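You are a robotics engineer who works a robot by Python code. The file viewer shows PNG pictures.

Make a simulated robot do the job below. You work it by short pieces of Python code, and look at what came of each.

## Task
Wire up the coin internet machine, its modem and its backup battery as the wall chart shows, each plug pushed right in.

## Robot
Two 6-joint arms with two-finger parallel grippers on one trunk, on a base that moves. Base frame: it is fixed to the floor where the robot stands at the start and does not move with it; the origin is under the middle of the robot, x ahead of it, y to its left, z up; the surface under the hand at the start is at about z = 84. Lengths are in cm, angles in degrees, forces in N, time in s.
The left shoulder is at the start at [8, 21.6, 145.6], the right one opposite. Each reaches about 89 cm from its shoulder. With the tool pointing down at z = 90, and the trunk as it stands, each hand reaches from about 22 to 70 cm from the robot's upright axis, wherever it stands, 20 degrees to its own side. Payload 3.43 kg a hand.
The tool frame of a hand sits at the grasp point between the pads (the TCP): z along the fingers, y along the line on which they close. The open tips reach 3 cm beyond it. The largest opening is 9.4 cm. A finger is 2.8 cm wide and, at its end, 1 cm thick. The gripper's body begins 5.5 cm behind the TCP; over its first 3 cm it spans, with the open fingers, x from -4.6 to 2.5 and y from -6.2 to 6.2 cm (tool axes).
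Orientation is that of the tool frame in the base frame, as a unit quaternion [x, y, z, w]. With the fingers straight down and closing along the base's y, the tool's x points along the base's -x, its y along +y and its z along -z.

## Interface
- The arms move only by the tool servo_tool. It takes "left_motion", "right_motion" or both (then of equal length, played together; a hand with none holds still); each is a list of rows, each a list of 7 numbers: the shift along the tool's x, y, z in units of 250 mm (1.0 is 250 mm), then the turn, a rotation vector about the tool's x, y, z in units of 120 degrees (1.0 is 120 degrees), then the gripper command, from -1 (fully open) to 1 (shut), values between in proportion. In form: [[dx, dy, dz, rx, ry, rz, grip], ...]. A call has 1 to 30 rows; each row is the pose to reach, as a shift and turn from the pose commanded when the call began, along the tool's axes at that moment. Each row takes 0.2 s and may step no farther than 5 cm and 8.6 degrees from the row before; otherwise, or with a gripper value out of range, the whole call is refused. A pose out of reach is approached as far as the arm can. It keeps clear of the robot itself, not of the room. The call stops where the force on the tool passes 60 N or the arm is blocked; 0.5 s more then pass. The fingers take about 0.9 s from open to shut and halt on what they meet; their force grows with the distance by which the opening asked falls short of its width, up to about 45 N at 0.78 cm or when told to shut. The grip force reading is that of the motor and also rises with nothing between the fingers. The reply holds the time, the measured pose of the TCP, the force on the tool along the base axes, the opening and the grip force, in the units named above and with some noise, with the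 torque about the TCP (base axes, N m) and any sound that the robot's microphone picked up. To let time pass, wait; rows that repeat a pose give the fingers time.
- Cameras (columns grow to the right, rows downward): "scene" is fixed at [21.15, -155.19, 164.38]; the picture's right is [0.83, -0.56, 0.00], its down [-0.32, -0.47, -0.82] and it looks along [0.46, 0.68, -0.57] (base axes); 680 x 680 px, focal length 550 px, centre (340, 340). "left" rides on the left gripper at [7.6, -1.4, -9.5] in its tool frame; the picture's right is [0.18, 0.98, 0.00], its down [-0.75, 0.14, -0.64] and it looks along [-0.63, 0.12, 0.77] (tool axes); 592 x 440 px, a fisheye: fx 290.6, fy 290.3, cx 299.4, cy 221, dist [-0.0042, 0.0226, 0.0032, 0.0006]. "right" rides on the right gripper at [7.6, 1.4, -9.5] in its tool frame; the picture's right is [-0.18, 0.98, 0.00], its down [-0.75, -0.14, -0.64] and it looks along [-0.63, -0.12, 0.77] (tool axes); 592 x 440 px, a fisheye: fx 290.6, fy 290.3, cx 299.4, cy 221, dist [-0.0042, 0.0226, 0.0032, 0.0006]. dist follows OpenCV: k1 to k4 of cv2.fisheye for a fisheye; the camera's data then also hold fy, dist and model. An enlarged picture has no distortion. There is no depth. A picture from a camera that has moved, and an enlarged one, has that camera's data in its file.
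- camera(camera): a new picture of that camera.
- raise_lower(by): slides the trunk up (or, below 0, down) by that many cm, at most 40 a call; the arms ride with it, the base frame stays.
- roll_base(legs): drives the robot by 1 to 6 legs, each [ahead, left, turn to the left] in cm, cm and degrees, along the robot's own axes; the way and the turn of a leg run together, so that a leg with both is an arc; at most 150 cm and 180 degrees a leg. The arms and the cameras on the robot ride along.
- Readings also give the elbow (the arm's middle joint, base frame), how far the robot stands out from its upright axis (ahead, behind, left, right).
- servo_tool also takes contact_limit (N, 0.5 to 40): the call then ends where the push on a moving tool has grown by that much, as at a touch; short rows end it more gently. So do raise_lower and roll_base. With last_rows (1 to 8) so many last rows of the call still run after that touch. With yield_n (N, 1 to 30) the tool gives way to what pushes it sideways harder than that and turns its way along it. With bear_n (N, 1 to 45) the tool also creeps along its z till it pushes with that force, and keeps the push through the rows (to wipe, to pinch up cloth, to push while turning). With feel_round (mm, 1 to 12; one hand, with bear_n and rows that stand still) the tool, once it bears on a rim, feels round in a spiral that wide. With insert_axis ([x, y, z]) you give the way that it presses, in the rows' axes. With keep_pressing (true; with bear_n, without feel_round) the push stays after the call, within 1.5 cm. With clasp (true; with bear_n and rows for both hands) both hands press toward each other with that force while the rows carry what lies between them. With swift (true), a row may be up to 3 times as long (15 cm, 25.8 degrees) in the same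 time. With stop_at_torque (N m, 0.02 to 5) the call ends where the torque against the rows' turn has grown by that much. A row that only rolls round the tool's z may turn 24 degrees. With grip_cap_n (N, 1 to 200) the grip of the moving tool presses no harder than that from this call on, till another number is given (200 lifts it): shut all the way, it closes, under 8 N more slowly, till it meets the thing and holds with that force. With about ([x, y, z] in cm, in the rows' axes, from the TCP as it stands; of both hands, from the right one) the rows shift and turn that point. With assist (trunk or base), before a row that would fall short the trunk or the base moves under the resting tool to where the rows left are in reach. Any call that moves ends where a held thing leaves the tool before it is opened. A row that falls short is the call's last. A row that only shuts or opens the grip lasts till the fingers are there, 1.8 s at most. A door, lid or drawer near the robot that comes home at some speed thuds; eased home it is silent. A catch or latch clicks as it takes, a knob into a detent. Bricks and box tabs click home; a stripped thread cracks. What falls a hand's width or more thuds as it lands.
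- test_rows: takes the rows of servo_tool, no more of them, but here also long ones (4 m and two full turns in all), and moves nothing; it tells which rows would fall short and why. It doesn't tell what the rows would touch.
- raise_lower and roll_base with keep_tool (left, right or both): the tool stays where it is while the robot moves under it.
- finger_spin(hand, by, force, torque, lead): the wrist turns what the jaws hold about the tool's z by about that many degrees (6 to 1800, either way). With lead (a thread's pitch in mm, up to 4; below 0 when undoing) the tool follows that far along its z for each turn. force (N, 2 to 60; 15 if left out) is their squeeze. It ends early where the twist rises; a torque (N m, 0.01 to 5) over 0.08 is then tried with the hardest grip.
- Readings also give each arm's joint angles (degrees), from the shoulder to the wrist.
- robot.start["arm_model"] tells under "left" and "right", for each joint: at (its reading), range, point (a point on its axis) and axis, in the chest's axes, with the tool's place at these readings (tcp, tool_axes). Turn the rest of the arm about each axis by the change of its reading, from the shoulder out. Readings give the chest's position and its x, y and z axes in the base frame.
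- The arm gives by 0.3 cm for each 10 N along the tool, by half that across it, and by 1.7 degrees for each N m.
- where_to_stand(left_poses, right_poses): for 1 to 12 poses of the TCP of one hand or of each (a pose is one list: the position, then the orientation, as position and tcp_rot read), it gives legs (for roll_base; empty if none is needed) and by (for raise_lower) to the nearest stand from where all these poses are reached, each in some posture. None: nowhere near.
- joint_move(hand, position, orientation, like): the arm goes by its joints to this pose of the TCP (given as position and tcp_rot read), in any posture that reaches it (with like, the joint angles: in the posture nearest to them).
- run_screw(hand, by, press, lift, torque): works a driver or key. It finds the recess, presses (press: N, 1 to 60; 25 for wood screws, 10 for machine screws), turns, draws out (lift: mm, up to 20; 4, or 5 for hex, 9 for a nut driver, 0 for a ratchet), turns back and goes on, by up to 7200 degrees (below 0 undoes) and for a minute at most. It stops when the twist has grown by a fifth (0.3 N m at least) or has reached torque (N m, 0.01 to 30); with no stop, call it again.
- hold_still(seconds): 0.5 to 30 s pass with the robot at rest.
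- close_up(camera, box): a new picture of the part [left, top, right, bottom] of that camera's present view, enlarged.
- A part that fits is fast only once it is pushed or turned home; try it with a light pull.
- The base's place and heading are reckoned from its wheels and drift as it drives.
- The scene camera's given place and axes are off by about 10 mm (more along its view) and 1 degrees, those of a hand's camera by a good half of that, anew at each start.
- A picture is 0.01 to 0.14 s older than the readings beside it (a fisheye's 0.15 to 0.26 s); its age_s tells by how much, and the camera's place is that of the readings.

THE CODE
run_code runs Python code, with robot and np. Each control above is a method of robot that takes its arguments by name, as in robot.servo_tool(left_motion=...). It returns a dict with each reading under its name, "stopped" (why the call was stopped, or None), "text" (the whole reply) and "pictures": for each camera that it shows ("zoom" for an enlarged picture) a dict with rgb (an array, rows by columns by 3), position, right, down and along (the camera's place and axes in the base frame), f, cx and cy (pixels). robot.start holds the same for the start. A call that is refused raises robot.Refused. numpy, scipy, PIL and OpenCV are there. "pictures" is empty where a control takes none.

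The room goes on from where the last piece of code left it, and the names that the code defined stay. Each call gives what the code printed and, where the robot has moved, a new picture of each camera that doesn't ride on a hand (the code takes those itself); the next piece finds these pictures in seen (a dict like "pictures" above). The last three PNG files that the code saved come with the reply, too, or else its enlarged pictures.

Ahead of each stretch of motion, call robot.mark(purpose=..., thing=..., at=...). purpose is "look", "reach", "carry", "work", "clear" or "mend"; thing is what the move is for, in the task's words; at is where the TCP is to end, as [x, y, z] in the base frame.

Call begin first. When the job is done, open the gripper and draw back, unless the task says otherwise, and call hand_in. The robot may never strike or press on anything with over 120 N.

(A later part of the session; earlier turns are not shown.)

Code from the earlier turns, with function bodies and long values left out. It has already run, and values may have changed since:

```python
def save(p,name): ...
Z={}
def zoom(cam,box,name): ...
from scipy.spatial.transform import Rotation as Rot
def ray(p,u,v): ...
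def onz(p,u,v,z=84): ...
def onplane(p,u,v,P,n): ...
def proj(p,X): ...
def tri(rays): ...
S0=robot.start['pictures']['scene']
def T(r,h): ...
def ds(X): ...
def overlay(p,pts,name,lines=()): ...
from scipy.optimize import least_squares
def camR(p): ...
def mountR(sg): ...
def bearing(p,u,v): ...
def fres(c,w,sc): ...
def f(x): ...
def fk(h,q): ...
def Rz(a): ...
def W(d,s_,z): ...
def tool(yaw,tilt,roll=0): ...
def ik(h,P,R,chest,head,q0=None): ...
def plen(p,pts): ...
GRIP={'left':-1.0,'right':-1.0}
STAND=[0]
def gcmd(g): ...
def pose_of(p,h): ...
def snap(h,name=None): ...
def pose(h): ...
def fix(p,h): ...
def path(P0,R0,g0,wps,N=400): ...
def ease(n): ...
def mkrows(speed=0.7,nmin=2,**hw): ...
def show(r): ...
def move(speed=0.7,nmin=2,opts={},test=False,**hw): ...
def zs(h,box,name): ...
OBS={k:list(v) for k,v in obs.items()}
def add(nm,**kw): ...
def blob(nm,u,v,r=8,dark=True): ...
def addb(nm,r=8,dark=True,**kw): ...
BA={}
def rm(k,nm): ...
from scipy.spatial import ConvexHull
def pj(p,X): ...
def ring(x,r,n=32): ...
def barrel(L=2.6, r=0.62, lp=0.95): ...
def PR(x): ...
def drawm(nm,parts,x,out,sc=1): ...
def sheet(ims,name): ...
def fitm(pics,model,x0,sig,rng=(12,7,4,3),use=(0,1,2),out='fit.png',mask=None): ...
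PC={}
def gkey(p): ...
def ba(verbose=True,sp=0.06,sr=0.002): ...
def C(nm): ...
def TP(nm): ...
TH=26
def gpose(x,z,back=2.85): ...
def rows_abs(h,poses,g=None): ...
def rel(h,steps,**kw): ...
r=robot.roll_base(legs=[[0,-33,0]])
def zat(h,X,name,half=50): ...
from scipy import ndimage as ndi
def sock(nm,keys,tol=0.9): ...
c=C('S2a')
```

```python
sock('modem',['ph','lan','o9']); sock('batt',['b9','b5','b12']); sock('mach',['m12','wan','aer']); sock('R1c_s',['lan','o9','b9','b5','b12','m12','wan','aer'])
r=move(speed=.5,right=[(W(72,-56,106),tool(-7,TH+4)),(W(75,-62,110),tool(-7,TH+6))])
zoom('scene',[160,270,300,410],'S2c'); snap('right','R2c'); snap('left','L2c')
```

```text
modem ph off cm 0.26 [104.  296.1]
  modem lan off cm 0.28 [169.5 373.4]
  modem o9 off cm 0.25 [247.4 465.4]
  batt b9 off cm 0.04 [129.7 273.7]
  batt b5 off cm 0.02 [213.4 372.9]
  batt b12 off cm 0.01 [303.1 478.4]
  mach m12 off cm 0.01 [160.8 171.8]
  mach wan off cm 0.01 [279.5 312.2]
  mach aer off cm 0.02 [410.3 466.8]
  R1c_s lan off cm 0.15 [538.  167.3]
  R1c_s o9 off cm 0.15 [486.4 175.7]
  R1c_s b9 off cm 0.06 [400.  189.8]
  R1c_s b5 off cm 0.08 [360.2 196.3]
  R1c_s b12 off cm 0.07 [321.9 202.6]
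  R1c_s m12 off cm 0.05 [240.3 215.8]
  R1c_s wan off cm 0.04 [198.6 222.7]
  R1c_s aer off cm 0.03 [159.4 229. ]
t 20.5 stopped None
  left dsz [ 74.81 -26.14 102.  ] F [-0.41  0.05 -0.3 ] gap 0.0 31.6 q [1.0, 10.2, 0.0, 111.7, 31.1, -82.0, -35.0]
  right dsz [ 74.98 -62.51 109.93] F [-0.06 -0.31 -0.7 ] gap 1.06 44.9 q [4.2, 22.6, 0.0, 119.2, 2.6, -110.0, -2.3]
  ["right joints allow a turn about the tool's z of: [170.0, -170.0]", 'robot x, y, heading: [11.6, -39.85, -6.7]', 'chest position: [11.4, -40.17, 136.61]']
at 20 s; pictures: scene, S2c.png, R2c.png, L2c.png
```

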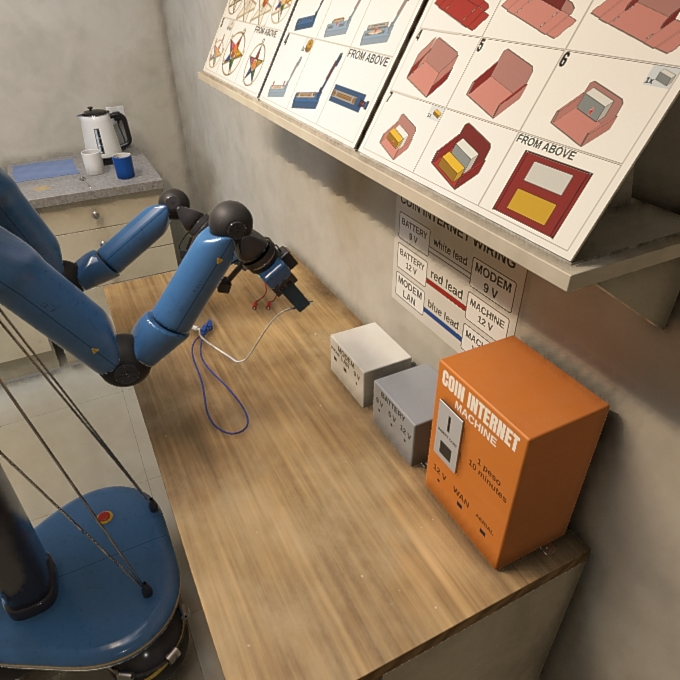

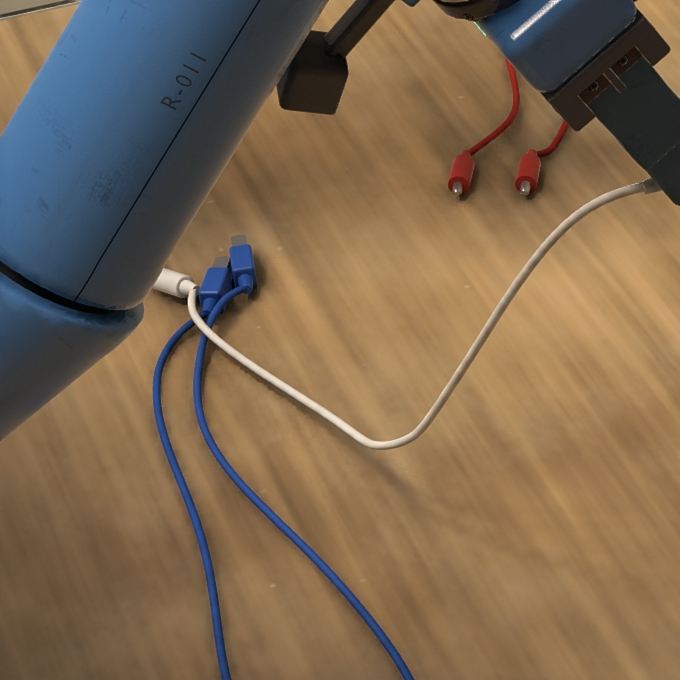

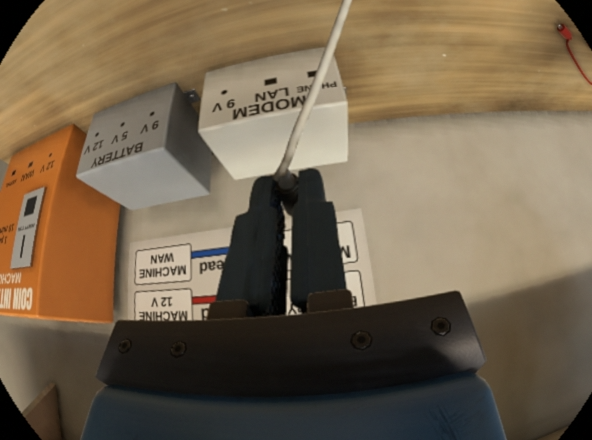

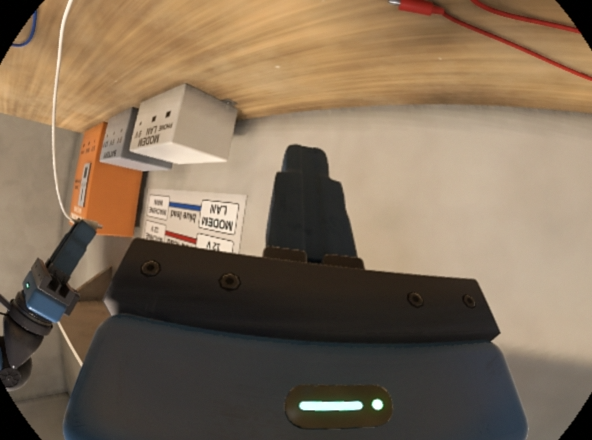

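```python
import time
zs('right',[180,20,340,160],'R2c_m'); zs('right',[0,70,190,230],'R2c_s')
sock('R2c_m',['lan','o9']); sock('R2c_s',['b9','b5','b12','m12','wan','aer'])
robot.mark(purpose='carry',thing='white lead plug to battery 9 V',at=list(W(82.3,-78.8,92)))
r=move(speed=.45,right=[(W(77,-74,107),tool(-7,TH+2))])
time.sleep(1)
zoom('scene',[160,270,300,410],'S2d'); snap('right','R2d'); zs('right',[120,30,320,200],'R2d_s')
```

```text
R2c_s b9 off cm 0.85 [512.5 298.9]
  R2c_s b5 off cm 0.79 [453.4 310.9]
  R2c_s b12 off cm 0.77 [396.  322.5]
  R2c_s m12 off cm 0.84 [271.2 347.9]
  R2c_s wan off cm 0.83 [206.7 361. ]
t 22.3 stopped None
  left dsz [ 74.83 -26.13 101.99] F [-0.19 -0.93  0.5 ] gap 0.0 31.2 q [1.0, 10.2, 0.0, 111.7, 31.1, -82.0, -35.0]
  right dsz [ 77.11 -74.14 107.04] F [-0.32  0.16 -0.2 ] gap 1.06 44.9 q [18.4, 27.2, 0.0, 106.2, 8.7, -106.3, -13.7]
  ["right joints allow a turn about the tool's z of: [180.0, -150.0]", 'robot x, y, heading: [11.6, -39.85, -6.7]', 'chest position: [11.42, -40.18, 136.61]']
at 22 s; pictures: scene, S2d.png, R2d.png, R2d_s.png
```

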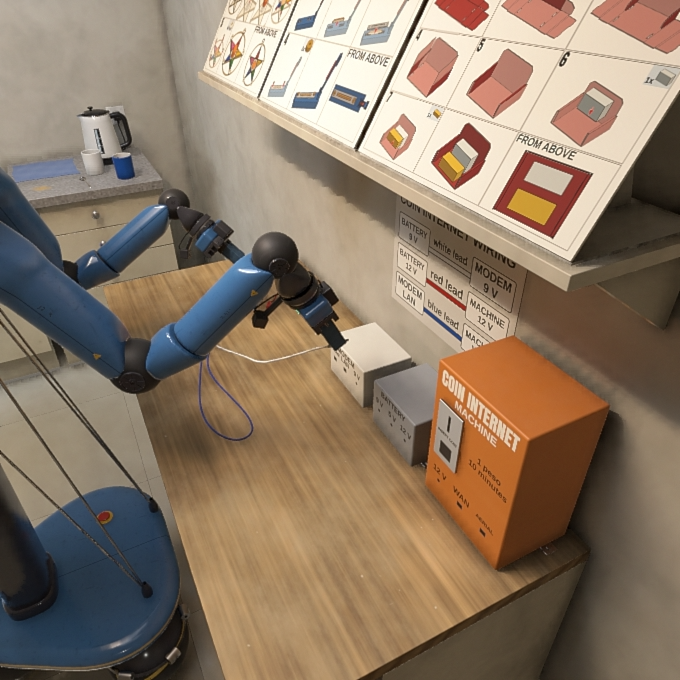

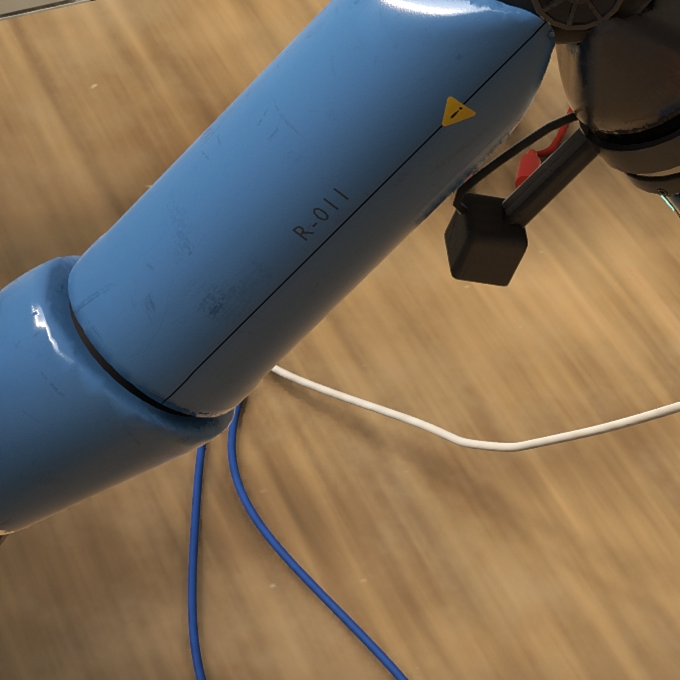

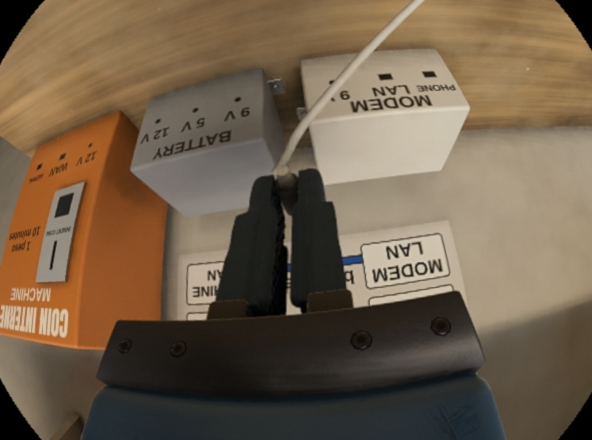

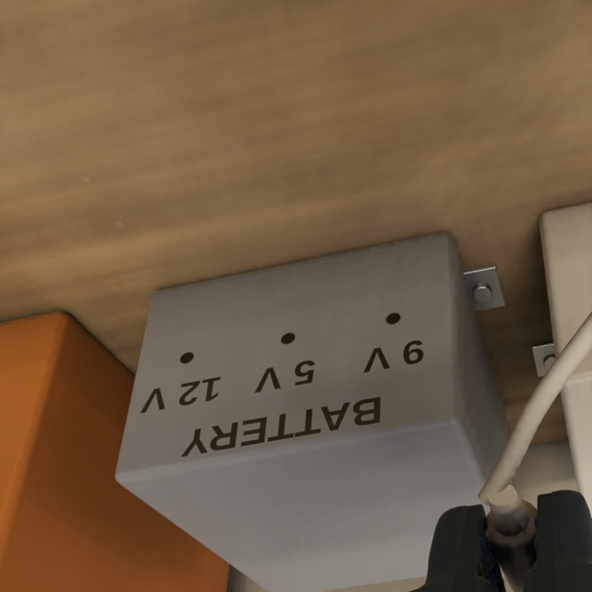

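```python
for k in OBS:
    rm(k,'R2a_s'); rm(k,'L2a_s')
ALLS=['ph','lan','o9','b9','b5','b12','m12','wan','aer']
zs('left',[70,70,190,190],'L2d_s'); zs('right',[300,20,480,160],'R2d_m'); zs('right',[0,90,150,240],'R2d_x')
sock('L2d_s',['ph','lan','o9','b9','b5','b12'],1.2); sock('R2c_m',['lan','o9'],1.2); sock('R2d_s',['b9','b5','b12'],1.2); sock('R2d_m',['ph','lan'],1.2); sock('R2d_x',['m12','wan','aer'],1.2)
ba(ALLS)
```

```text
L2d_s ph off cm 0.2 [499.3 304. ]
  L2d_s lan off cm 0.23 [448.1 314.6]
  L2d_s o9 off cm 0.23 [397.5 325.1]
  L2d_s b9 off cm 0.14 [321.4 340.5]
  L2d_s b5 off cm 0.13 [289.3 347.2]
  L2d_s b12 off cm 0.15 [260.2 353.6]
  R2c_m lan off cm 1.0 [356.1 318.3]
  R2c_m o9 off cm 0.96 [205.3 348.9]
  R2d_s b9 off cm 0.93 [392.7 318.1]
  R2d_s b5 off cm 0.87 [287.5 338. ]
  R2d_s b12 off cm 0.83 [186.4 357.3]
  R2d_x m12 off cm 0.87 [426.4 299.6]
  R2d_x wan off cm 0.86 [338.6 316.3]
  R2d_x aer off cm 0.96 [254.4 332.4]
right [0.46 0.55 0.37] [ 0.04  0.58 -0.19] +- [0.05 0.03 0.06] [0.09 0.15 0.11]
left [-0.4   0.06 -0.51] [-0.25  0.03 -0.27] +- [0.12 0.11 0.12] [0.15 0.22 0.15]
scene [ 0.28  0.5  -0.09] [ 0.42  0.42 -0.45] +- [0.32 0.26 0.35] [0.09 0.19 0.14]
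zt 83.99 0.03 w 1.37 stands [[0.55, -0.15, -0.03], [0.2, -0.26, -0.06], [-0.0, -0.0, 0.0]]
pose err rms [0.04 0.09 0.04] [0.09 0.05 0.07]
rms 0.6 fing 2.7 bad []
ph [ 85.38 -59.85  88.97] [0.09 0.08 0.07]
lan [ 85.34 -64.66  88.96] [0.09 0.07 0.08]
o9 [ 85.29 -70.06  88.97] [0.09 0.07 0.08]
b9 [ 85.18 -79.79  88.97] [0.1  0.07 0.09]
b5 [ 85.14 -84.59  88.97] [0.1  0.08 0.1 ]
b12 [ 85.09 -89.39  88.98] [0.11 0.09 0.1 ]
m12 [  85.01 -100.39   88.96] [0.13 0.11 0.11]
wan [  84.93 -106.42   88.98] [0.14 0.12 0.12]
aer [  84.87 -112.44   88.98] [0.15 0.13 0.13]
at 22 s; pictures: L2d_s.png, R2d_m.png, R2d_x.png
```

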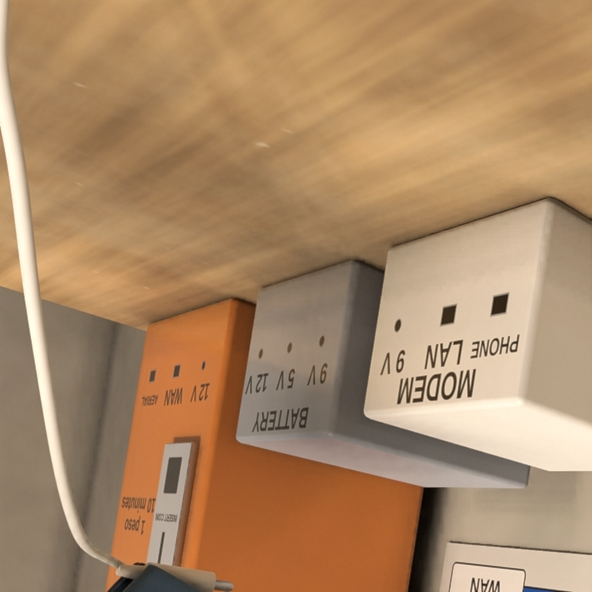

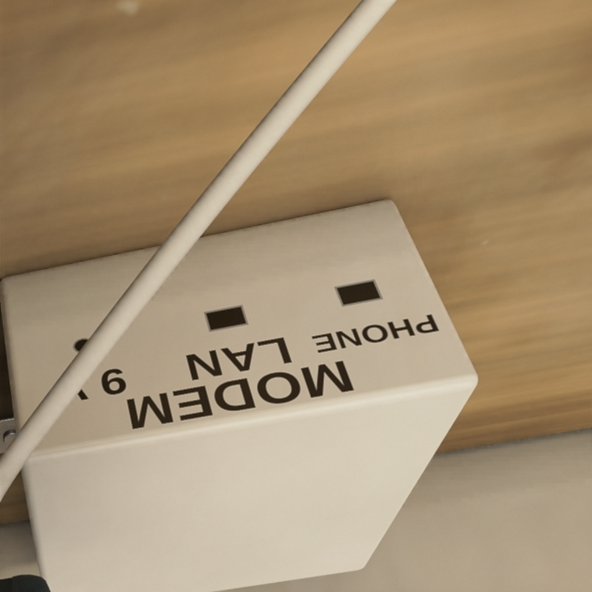

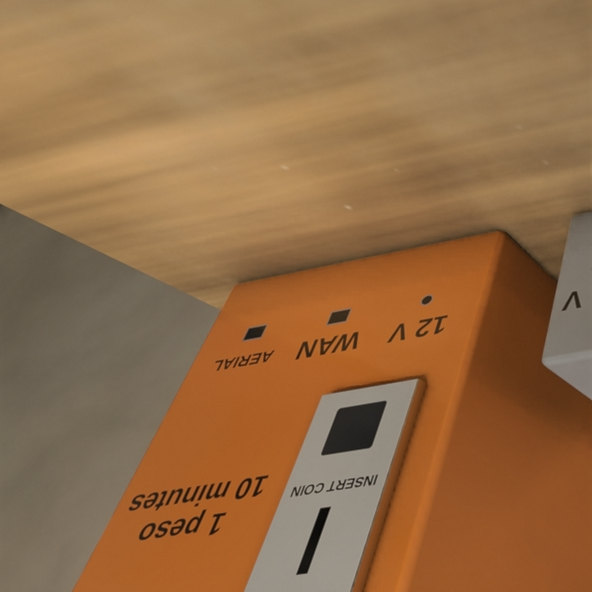

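```python
def facing():
    v=BA['X']['ph']-BA['X']['aer']; y=np.degrees(np.arctan2(v[1],v[0]))-90; return y,Rz(y)@[1,0,0]
FY,FN=facing(); print(FY)
INH=np.array([2.78,0,-2.79])
def pre(k,gap,lp=.95): return BA['X'][k]-FN*(gap+lp)-Rz(FY)@INH,tool(FY,TH)
Pp,Rp=pre('b9',.6)
r=move(speed=.45,right=[(Pp-FN*1.6+[0,0,2.0],Rp),(Pp,Rp)])
time.sleep(1)
zs('right',[235,130,355,250],'R2e_w'); zs('right',[60,150,240,300],'R2e_s'); zs('right',[400,100,580,250],'R2e_m')
zat('scene',BA['X']['b9'],'S2e',28); zat('left',BA['X']['b9'],'L2e',30); save(Z['R2e_w'],'R2e_w.png')
sock('R2e_s',['b5','b12']); sock('R2e_m',['o9','lan','ph']); print(ds(Pp),ds(pose('right')[0]))
```

```text
-7.558220419703147
t 25.2 stopped None
  left dsz [ 74.83 -26.13 101.99] F [ 0.88 -0.6   0.3 ] gap 0.0 31.3 q [1.0, 10.2, 0.0, 111.7, 31.1, -82.0, -35.0]
  right dsz [ 80.7  -79.86  91.64] F [0.42 0.66 0.1 ] gap 1.06 44.9 q [22.9, 26.9, 0.0, 77.1, 9.5, -79.6, -21.6]
  ["right joints allow a turn about the tool's z of: [190.0, -150.0]", 'robot x, y, heading: [11.6, -39.85, -6.7]', 'chest position: [11.42, -40.16, 136.61]']
  R2e_s b12 off cm 0.51 [409.5 324.8]
  R2e_m o9 off cm 0.58 [132.7 378.1]
  R2e_m lan off cm 0.64 [322.2 351.2]
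[ 80.85 -79.75  91.76] [ 80.73 -79.67  91.66]
at 25 s; pictures: scene, S2e.png, L2e.png, R2e_w.png
```

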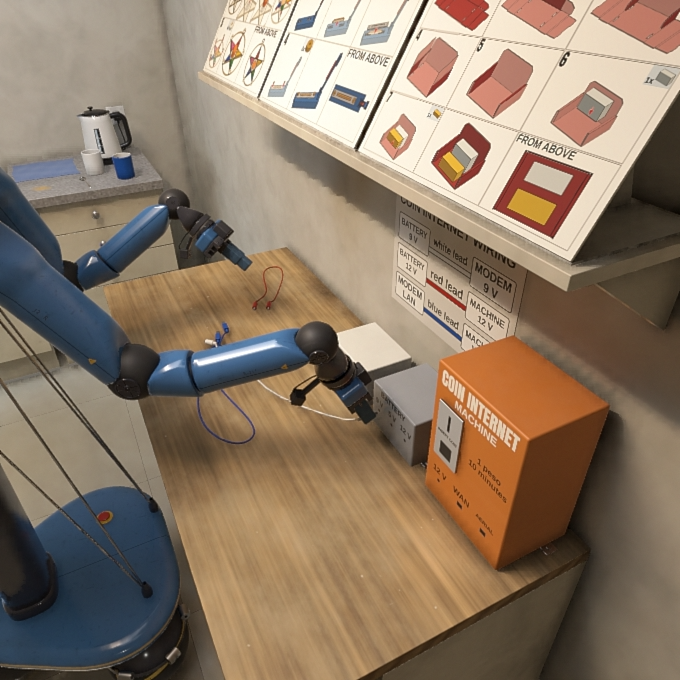

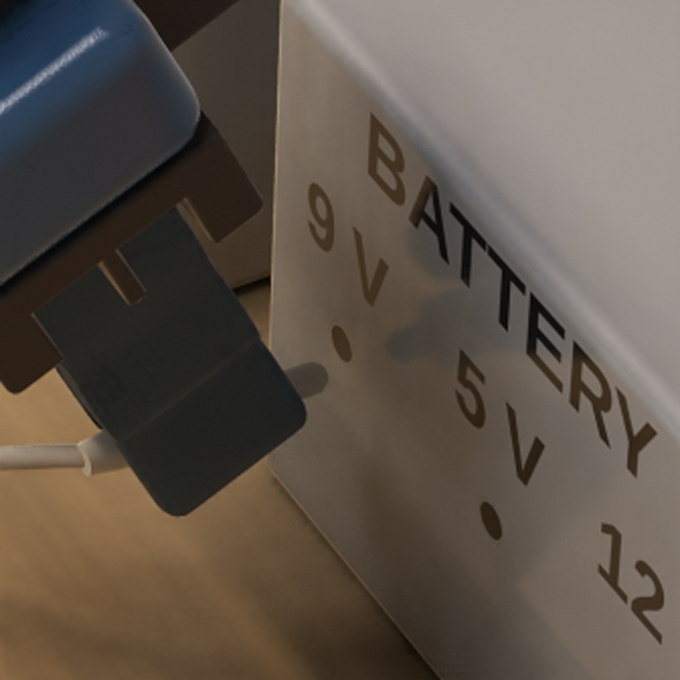

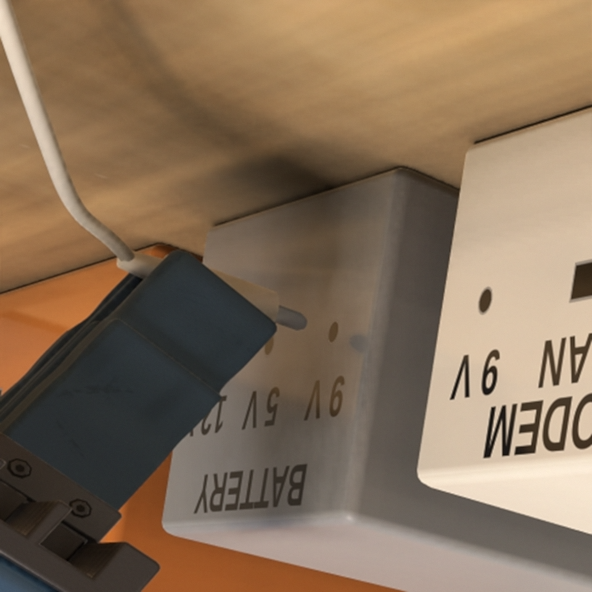

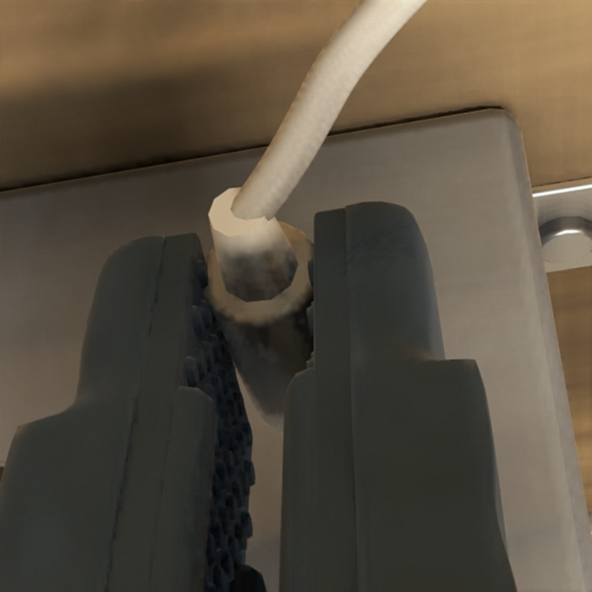

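```python
def relf(v): return Rz(FY).T@v
tip,e=tri([ray(C('S2e'),312,378),ray(C('L2e'),299,321.5)]); so_,e2=tri([ray(C('S2e'),342,343),ray(C('L2e'),333.5,331)])
print(relf(tip-so_),e,e2,relf(so_-BA['X']['b9']))
sock('R2e_s',['b5','b12','m12','wan'],1.2); sock('R2e_m',['o9','lan','ph'],1.2)
def pnp(nms,sp=.3,sr=.005):
    k0=gkey(Z[nms[0]]); ob=[(k,o) for k in OBS if k in BA['X'] for o in OBS[k] if o[0] in nms]
    def f(g):
        PC[k0]=g; cs={n_:C(n_) for n_ in nms}
        return np.r_[np.concatenate([(proj(cs[o[0]],BA['X'][k])-o[1:])/.7 for k,o in ob]),g/([sp]*3+[sr]*3)]
    s=least_squares(f,np.zeros(6)); PC[k0]=s.x; print('pose corr',ds(s.x[:3]),np.degrees(s.x[3:]),'res',abs(s.fun[:-6]).max().round(1),[k for k,_ in ob])
pnp(['R2e_s','R2e_m']); P,R=TP('R2e_s')
INT=tool(0,TH).T@(INH+[.675,0,0]); print('by hand cam',relf(P+R@INT-BA['X']['b9']), np.degrees(Rot.from_matrix(R@Rp.T).as_rotvec()))
save(Z['R2e_s'],'a.png'); save(Z['R2e_m'],'b.png')
```

```text
[-0.8  -0.44 -0.05] [0.09, 0.09] [0.05, 0.05] [ 0.04 -0.02  0.06]
  R2e_s b12 off cm 0.51 [409.5 324.8]
  R2e_s m12 off cm 0.46 [ 69.6 373.2]
  R2e_m o9 off cm 0.58 [132.7 378.1]
  R2e_m lan off cm 0.64 [322.2 351.2]
pose corr [ 0.05 -0.53  0.09] [ 0.11 -0.02 -0.1 ] res 0.7 ['m12', 'b12', 'o9', 'lan']
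by hand cam [-0.93 -0.46 -0.  ] [-0.07 -0.12 -0.18]
at 25 s; pictures: a.png, b.png
```

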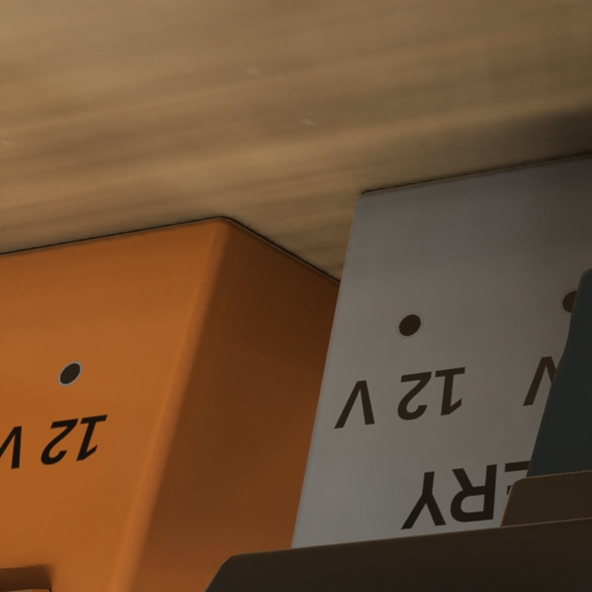

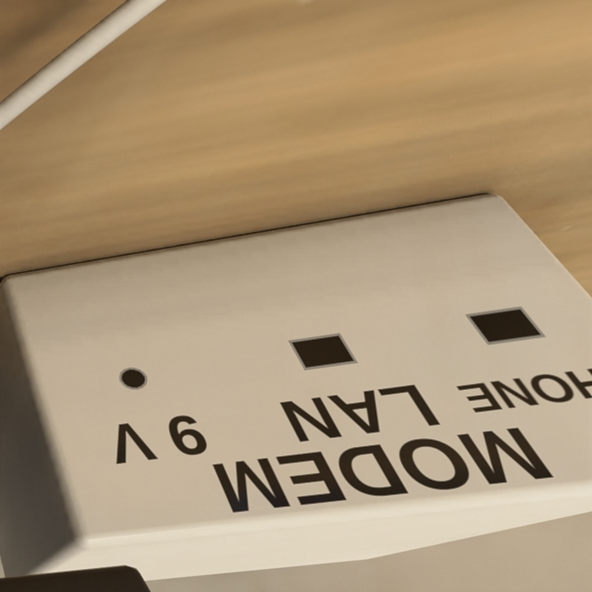

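```python
def nudge(v,n=3,**kw):
    d=Rz(FY)@np.array(v,float); return rel('right',[(d*t,GRIP['right']) for t in ease(n)],**kw)
r=nudge([.33,.45,.03]); time.sleep(1)
def locate(tag,k,keys=ALLS):
    zs('right',[40,160,230,310],tag+'_s'); zs('right',[380,100,580,250],tag+'_m')
    sock(tag+'_s',keys,1.2); sock(tag+'_m',keys,1.2); pnp([tag+'_s',tag+'_m']); P,R=TP(tag+'_s')
    print('front rel socket',relf(P+R@tool(0,TH).T@INH-BA['X'][k]),'rot',relf(np.degrees(Rot.from_matrix(R@tool(FY,TH).T).as_rotvec())))
locate('R2f','b9',['m12','b12','o9','lan','ph'])
zat('scene',BA['X']['b9'],'S2f',20); zat('left',BA['X']['b9'],'L2f',16);
```

```text
t 26.5 stopped None
  left dsz [ 74.83 -26.13 101.99] F [-0.48 -0.16  1.  ] gap 0.0 30.8 q [1.0, 10.2, 0.0, 111.7, 31.1, -82.0, -35.0]
  right dsz [ 81.03 -79.37  91.76] F [ 0.04 -0.3   0.3 ] gap 1.06 44.5 q [22.3, 27.1, 0.0, 76.9, 9.2, -79.5, -21.0]
  ["right joints allow a turn about the tool's z of: [190.0, -150.0]", 'robot x, y, heading: [11.6, -39.85, -6.7]', 'chest position: [11.41, -40.16, 136.61]']
  R2f_s m12 off cm 0.51 [139.1 331.1]
  R2f_s b12 off cm 0.51 [436.6 288.3]
  R2f_m o9 off cm 0.52 [150.4 369.9]
  R2f_m lan off cm 0.56 [329.4 344.3]
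  R2f_m ph off cm 0.59 [501.9 319.6]
pose corr [-0.03 -0.49  0.  ] [ 0.14 -0.02 -0.17] res 0.5 ['m12', 'b12', 'o9', 'lan', 'ph']
front rel socket [-1.35 -0.03  0.04] rot [-0.08 -0.16 -0.22]
at 26 s; pictures: scene, R2f_m.png, S2f.png, L2f.png
```

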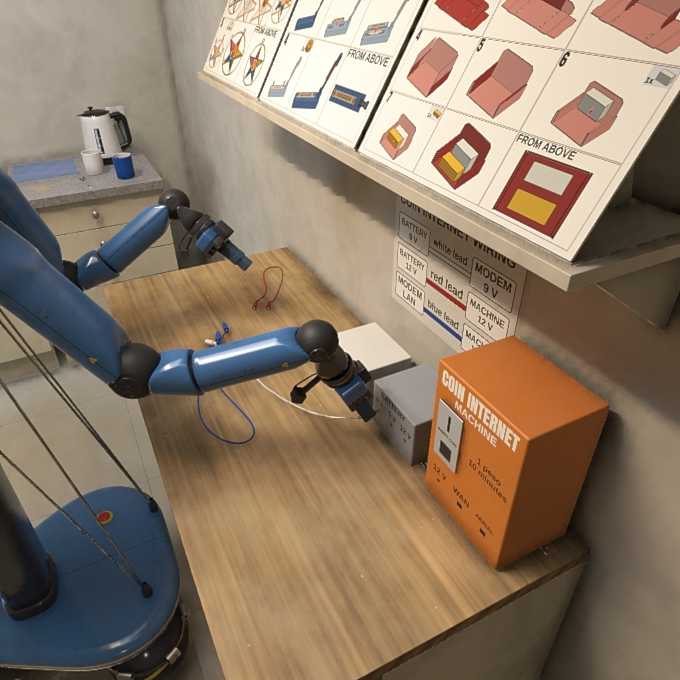

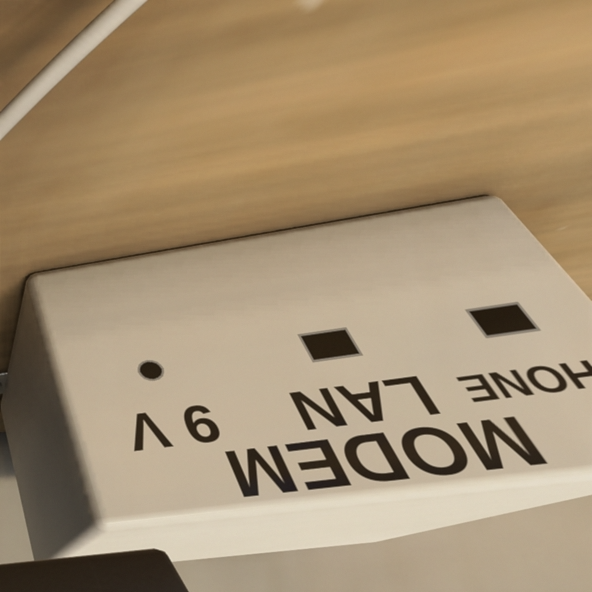

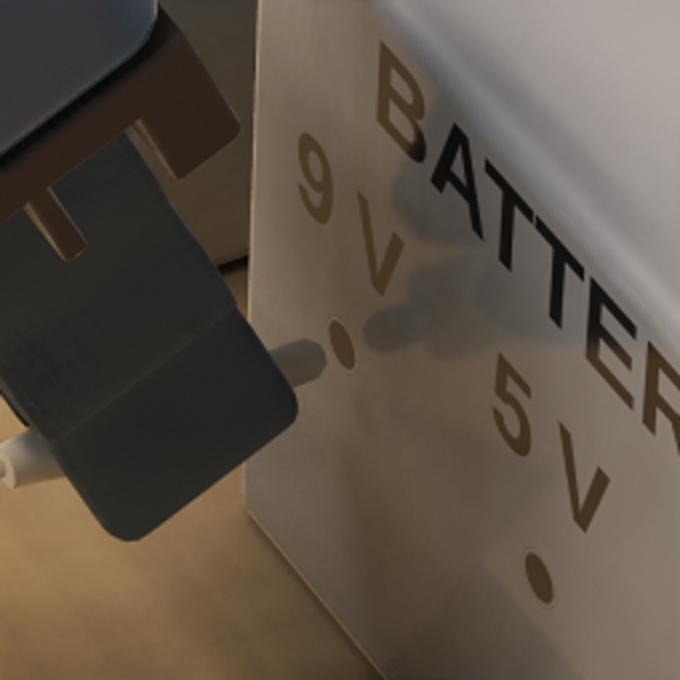

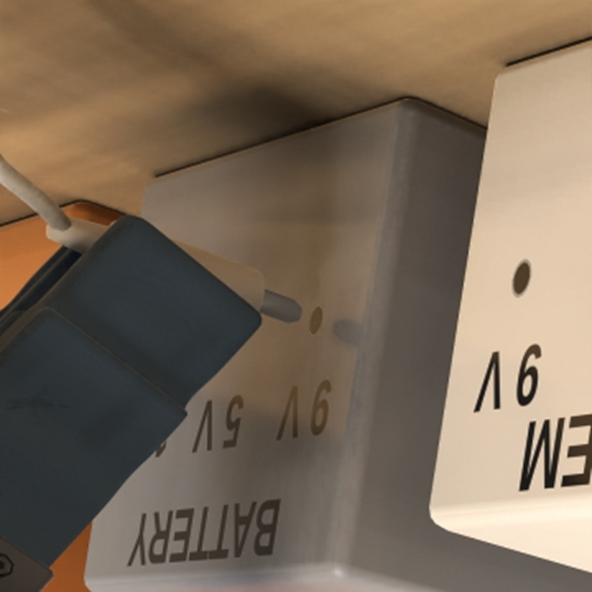

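```python
def push(dist,lim,step=.1,side=(0,0)):
    n=int(np.ceil(abs(dist)/step)); P0,_=pose('right')
    r=rel('right',[(Rz(FY)@np.array([dist*i/n,side[0]*min(1,i/2),side[1]*min(1,i/2)]),GRIP['right']) for i in range(1,n+1)],contact_limit=lim)
    print('went',relf(pose('right')[0]-P0),'torque',r['right_wrist_torque']); return r
robot.mark(purpose='work',thing='white plug into battery 9 V',at=list(pre('b9',0,0)[0]))
r=push(1.9,18)
locate('R2g','b9',['m12','b12','o9','lan','ph'])
zs('right',[235,130,355,250],'R2g_w'); zat('scene',BA['X']['b9'],'S2g',20); zat('left',BA['X']['b9'],'L2g',16);
```

```text
t 30.5 stopped None
  left dsz [ 74.7  -26.02 102.03] F [-0.31  0.06 -0.5 ] gap 0.0 31.0 q [1.0, 10.2, 0.0, 111.7, 31.1, -81.9, -35.0]
  right dsz [ 82.33 -79.42  91.73] F [-14.22   1.78   0.1 ] gap 1.07 45.2 q [21.7, 30.1, 0.0, 71.9, 8.9, -78.4, -20.8]
  ["right joints allow a turn about the tool's z of: [190.0, -150.0]", 'robot x, y, heading: [11.6, -39.85, -6.7]', 'chest position: [11.16, -40.02, 136.62]', 'heard: snap']
went [1.39 0.01 0.02] torque [0.12, 0.36, 0.07]
  R2g_s m12 off cm 0.52 [ 92.4 320.2]
  R2g_s b12 off cm 0.52 [407.9 273.2]
  R2g_m o9 off cm 0.46 [164.5 348.6]
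  R2g_m lan off cm 0.47 [358.2 320. ]
  R2g_m ph off cm 0.46 [545.7 291.9]
pose corr [-0.08 -0.48  0.03] [ 0.17 -0.02 -0.09] res 0.7 ['m12', 'b12', 'o9', 'lan', 'ph']
front rel socket [-0.04 -0.    0.06] rot [ 0.03  0.62 -0.13]
at 31 s; pictures: scene, R2g_w.png, S2g.png, L2g.png
```

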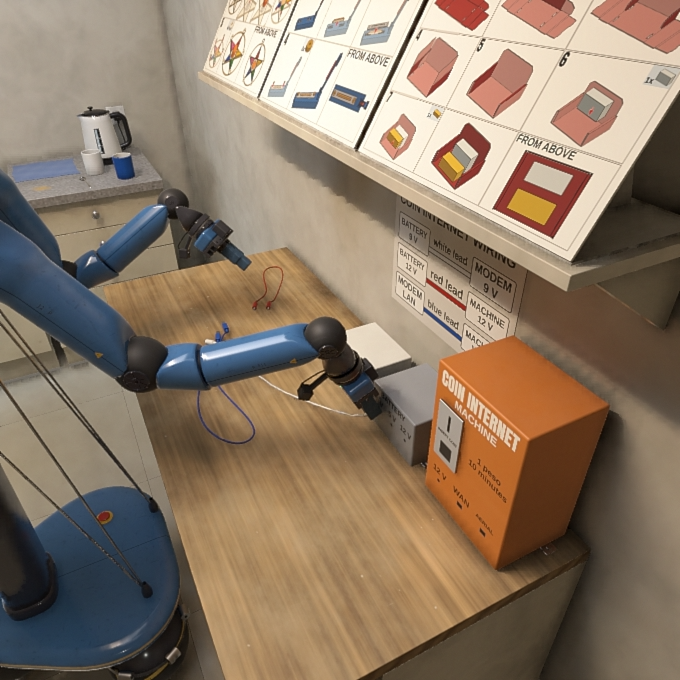

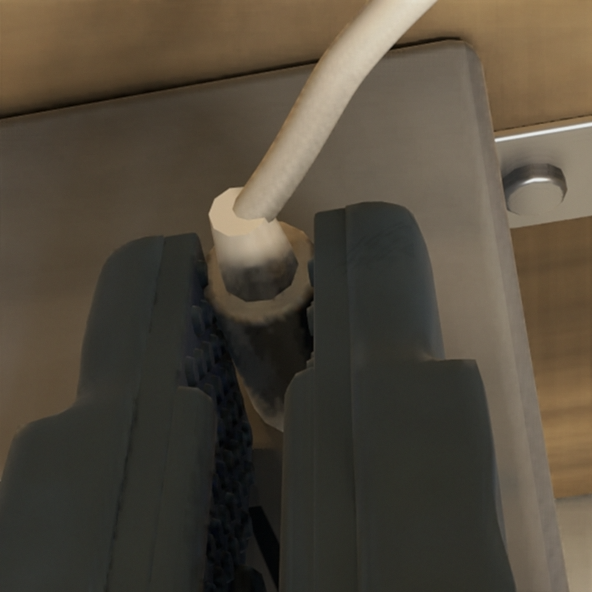

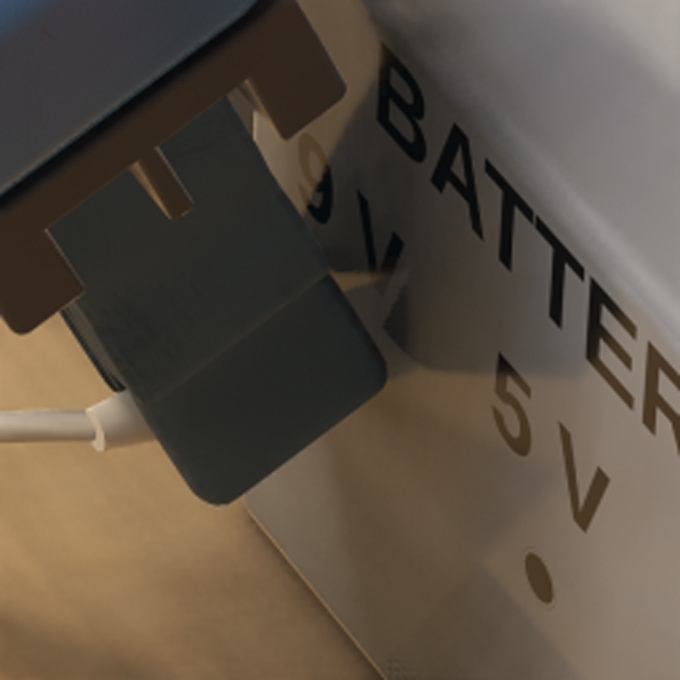

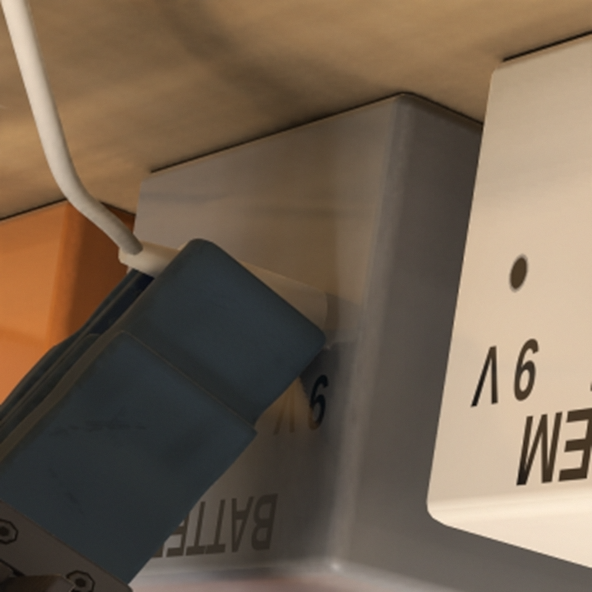

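```python
def tug(back):
    P0,_=pose('right'); d=Rz(FY)@np.array([-back,0,0]); r=rel('right',[(d*t,1.0) for t in (.35,.7,.9,1,1,1)]); print('went',relf(pose('right')[0]-P0)); return r
r=tug(.63)
zoom('scene',[185,305,255,375],'S2h'); zat('left',BA['X']['b9'],'L2h',16);
```

```text
t 31.8 stopped None
  left dsz [ 74.8  -26.16 102.02] F [ 0.67 -0.52  0.9 ] gap 0.0 31.5 q [1.0, 10.2, 0.0, 111.7, 31.1, -82.0, -35.0]
  right dsz [ 82.29 -79.4   91.69] F [-0.77  1.32  0.2 ] gap 1.06 45.5 q [21.8, 29.2, 0.0, 73.4, 9.1, -78.2, -20.9]
  ["right joints allow a turn about the tool's z of: [190.0, -150.0]", 'robot x, y, heading: [11.62, -39.85, -6.7]', 'chest position: [11.35, -40.14, 136.6]']
went [-0.05  0.14 -0.  ]
at 32 s; pictures: scene, S2h.png, L2h.png
```

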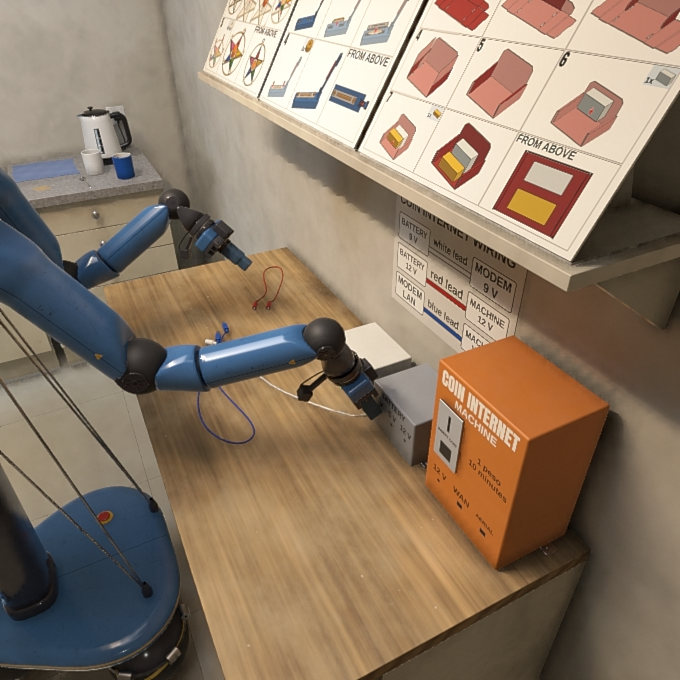

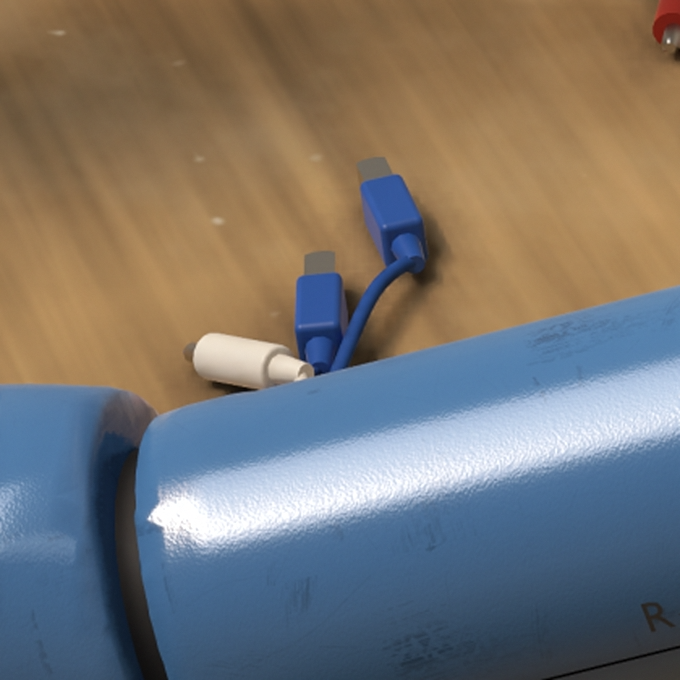

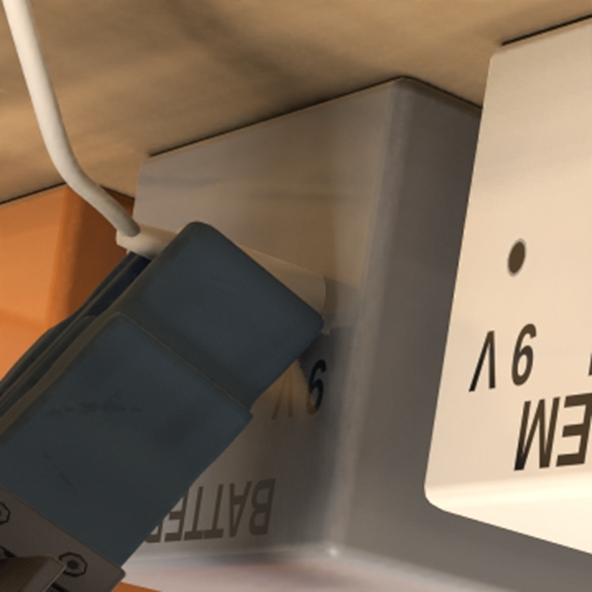

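```python
d=Rz(FY)@np.array([-.17,0,0]); P0,_=pose('right'); r=rel('right',[(d*t,1.0) for t in (.6,1,1,1)]); print('went',relf(pose('right')[0]-P0))
zat('left',BA['X']['b9'],'L2i',16)
c=C('S2h'); a=onz(c,184,351,84.6); b=onz(c,305,373,84.6); yw=np.degrees(np.arctan2(*(a-b)[1::-1])); print(ds(a),ds(b),np.linalg.norm(a-b),yw)
x0=np.r_[a-Rz(yw)@[.95,0,0],yw,0,0,2.6,.6,.95]
xw2=fitm(['S2h'],barrel,x0,np.array([1,1,.02,10,3,.01,.01,.01,.01]))
for u,v in [(319,254),(319,305),(372,160),(398,225)]: print(ds(onz(c,u,v,85.1)))
ch=np.array(r['chest position'])
for yy in (xw2[3],): 
    Pg,Rg=gpose(xw2,87.4); print(ik('right',Pg,Rg,ch,-6.7,[-30,20,0,80,20,-100,-100]), ik('right',Pg+[0,0,4],Rg,ch,-6.7,[-30,20,0,80,20,-100,-100]), ik('left',Pg,Rg,ch,-6.7,[-30,20,0,80,20,-100,-100]))
```

```text
t 32.7 stopped None
  left dsz [ 74.82 -26.16 101.99] F [-0.03 -0.61  0.8 ] gap 0.0 31.4 q [1.0, 10.2, 0.0, 111.7, 31.1, -82.0, -35.0]
  right dsz [ 82.28 -79.4   91.68] F [ 1.91  1.65 -0.2 ] gap 1.06 45.3 q [21.9, 29.1, 0.0, 73.6, 9.2, -78.0, -20.9]
  ["right joints allow a turn about the tool's z of: [190.0, -150.0]", 'robot x, y, heading: [11.61, -39.85, -6.7]', 'chest position: [11.39, -40.14, 136.6]']
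went [-0.04 -0.11 -0.01]
[ 61.83 -32.03  84.6 ] [ 64.34 -34.53  84.6 ] 3.544464080363796 128.15376931024932
fit dsz [ 62.32 -32.47  84.6 ] ypr [125.08  -0.16  -0.  ] dims [2.6  0.6  0.95] n 56 med 0.71 sd [0.04 0.07 0.02 3.55 2.73 0.01]
[ 66.18 -30.01  85.1 ]
[ 65.45 -32.38  85.1 ]
[ 68.87 -26.15  85.1 ]
[ 68.49 -29.65  85.1 ]
(array([ -22.,   23.,    0.,   75.,   25., -106., -104.]), 0.0, array([ 41., -53., 105.])) (array([ -22.,   24.,    0.,   82.,   26., -112., -101.]), 0.0, array([ 41., -53., 105.])) (array([ -32.,   33.,    0.,   55.,   -7., -115., -172.]), 10.0, array([ 43., -29., 108.]))
at 33 s; pictures: scene, L2i.png, fit.png
```

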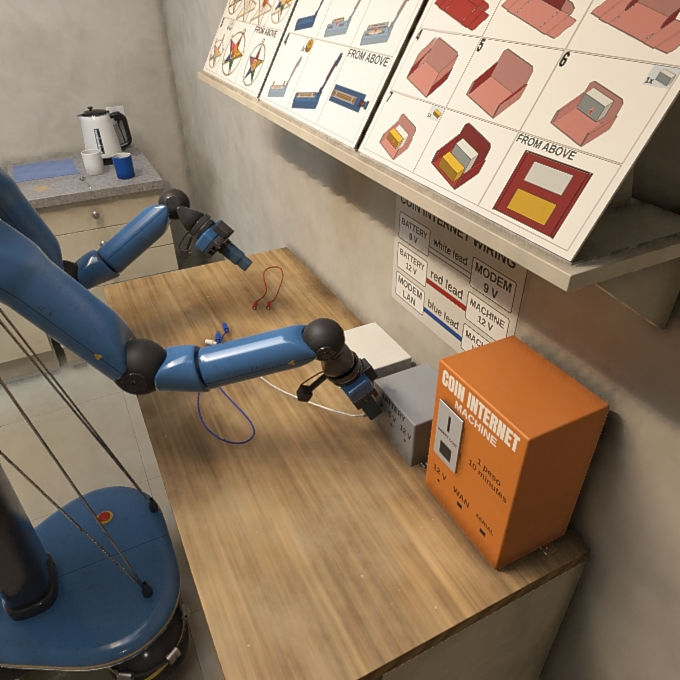

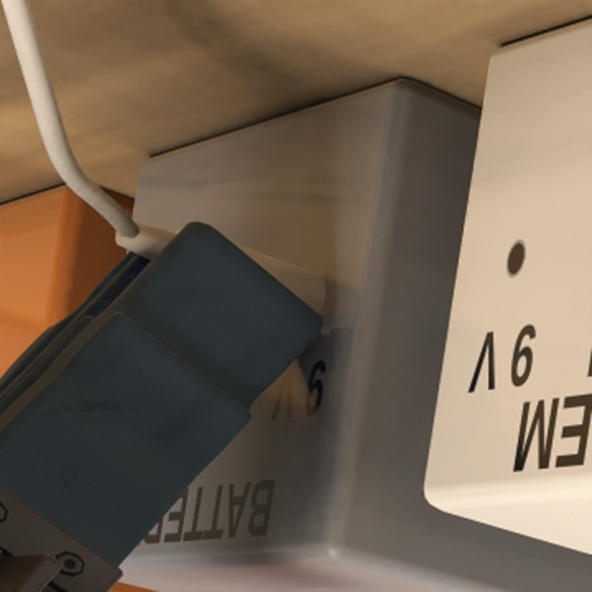

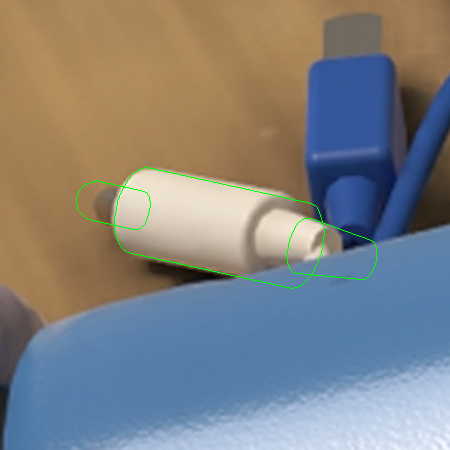

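```python
def release(fw=.12,g=3.2):
    d=Rz(FY)@np.array([fw,0,0]); return rel('right',[(d,1.0),(d,gcmd(g))])
robot.mark(purpose='clear',thing='white plug in battery 9 V',at=list(W(80,-79,98)))
r=release()
robot.mark(purpose='reach',thing='white lead second plug',at=list(W(64.2,-34.5,87.6)))
P0,R0=pose('right')
kw=dict(right=[(P0+W(-1.2,0,4),R0),(W(73,-64,99),tool(40,TH)),(W(67,-42,96),tool(100,TH))])
move(test=True,**kw); r=move(**kw); time.sleep(1)
snap('right','R2j'); zat('right',W(64,-32,85),'R2j_w',70); zoom('scene',[185,305,255,375],'S2j'); zat('scene',BA['X']['b9'],'S2j_b',30);
```

```text
t 33.7 stopped None
  left dsz [ 74.79 -26.19 102.  ] F [-0.24  0.27  1.3 ] gap 0.0 30.6 q [1.0, 10.2, 0.0, 111.7, 31.1, -82.0, -35.0]
  right dsz [ 82.29 -79.49  91.78] F [-0.17 -0.22 -0.3 ] gap 3.15 0.0 q [21.9, 29.4, 0.0, 73.2, 9.3, -78.5, -20.9]
  ["right joints allow a turn about the tool's z of: [190.0, -150.0]", 'robot x, y, heading: [11.6, -39.85, -6.7]', 'chest position: [11.35, -40.15, 136.6]']
every row is in reach
t 38.3 stopped None
  left dsz [ 74.8  -26.17 102.  ] F [ 0.25 -0.37 -0.5 ] gap 0.0 30.6 q [1.0, 10.2, 0.0, 111.7, 31.1, -82.0, -35.0]
  right dsz [ 67.   -41.92  95.81] F [-0.4  -0.05 -1.  ] gap 3.15 0.1 q [-11.3, 20.3, 0.0, 95.2, 28.9, -115.0, -82.9]
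  ["right joints allow a turn about the tool's z of: [250.0, -90.0]", 'robot x, y, heading: [11.6, -39.85, -6.7]', 'chest position: [11.36, -40.13, 136.6]']
at 38 s; pictures: scene, R2j_w.png, S2j.png, S2j_b.png
```

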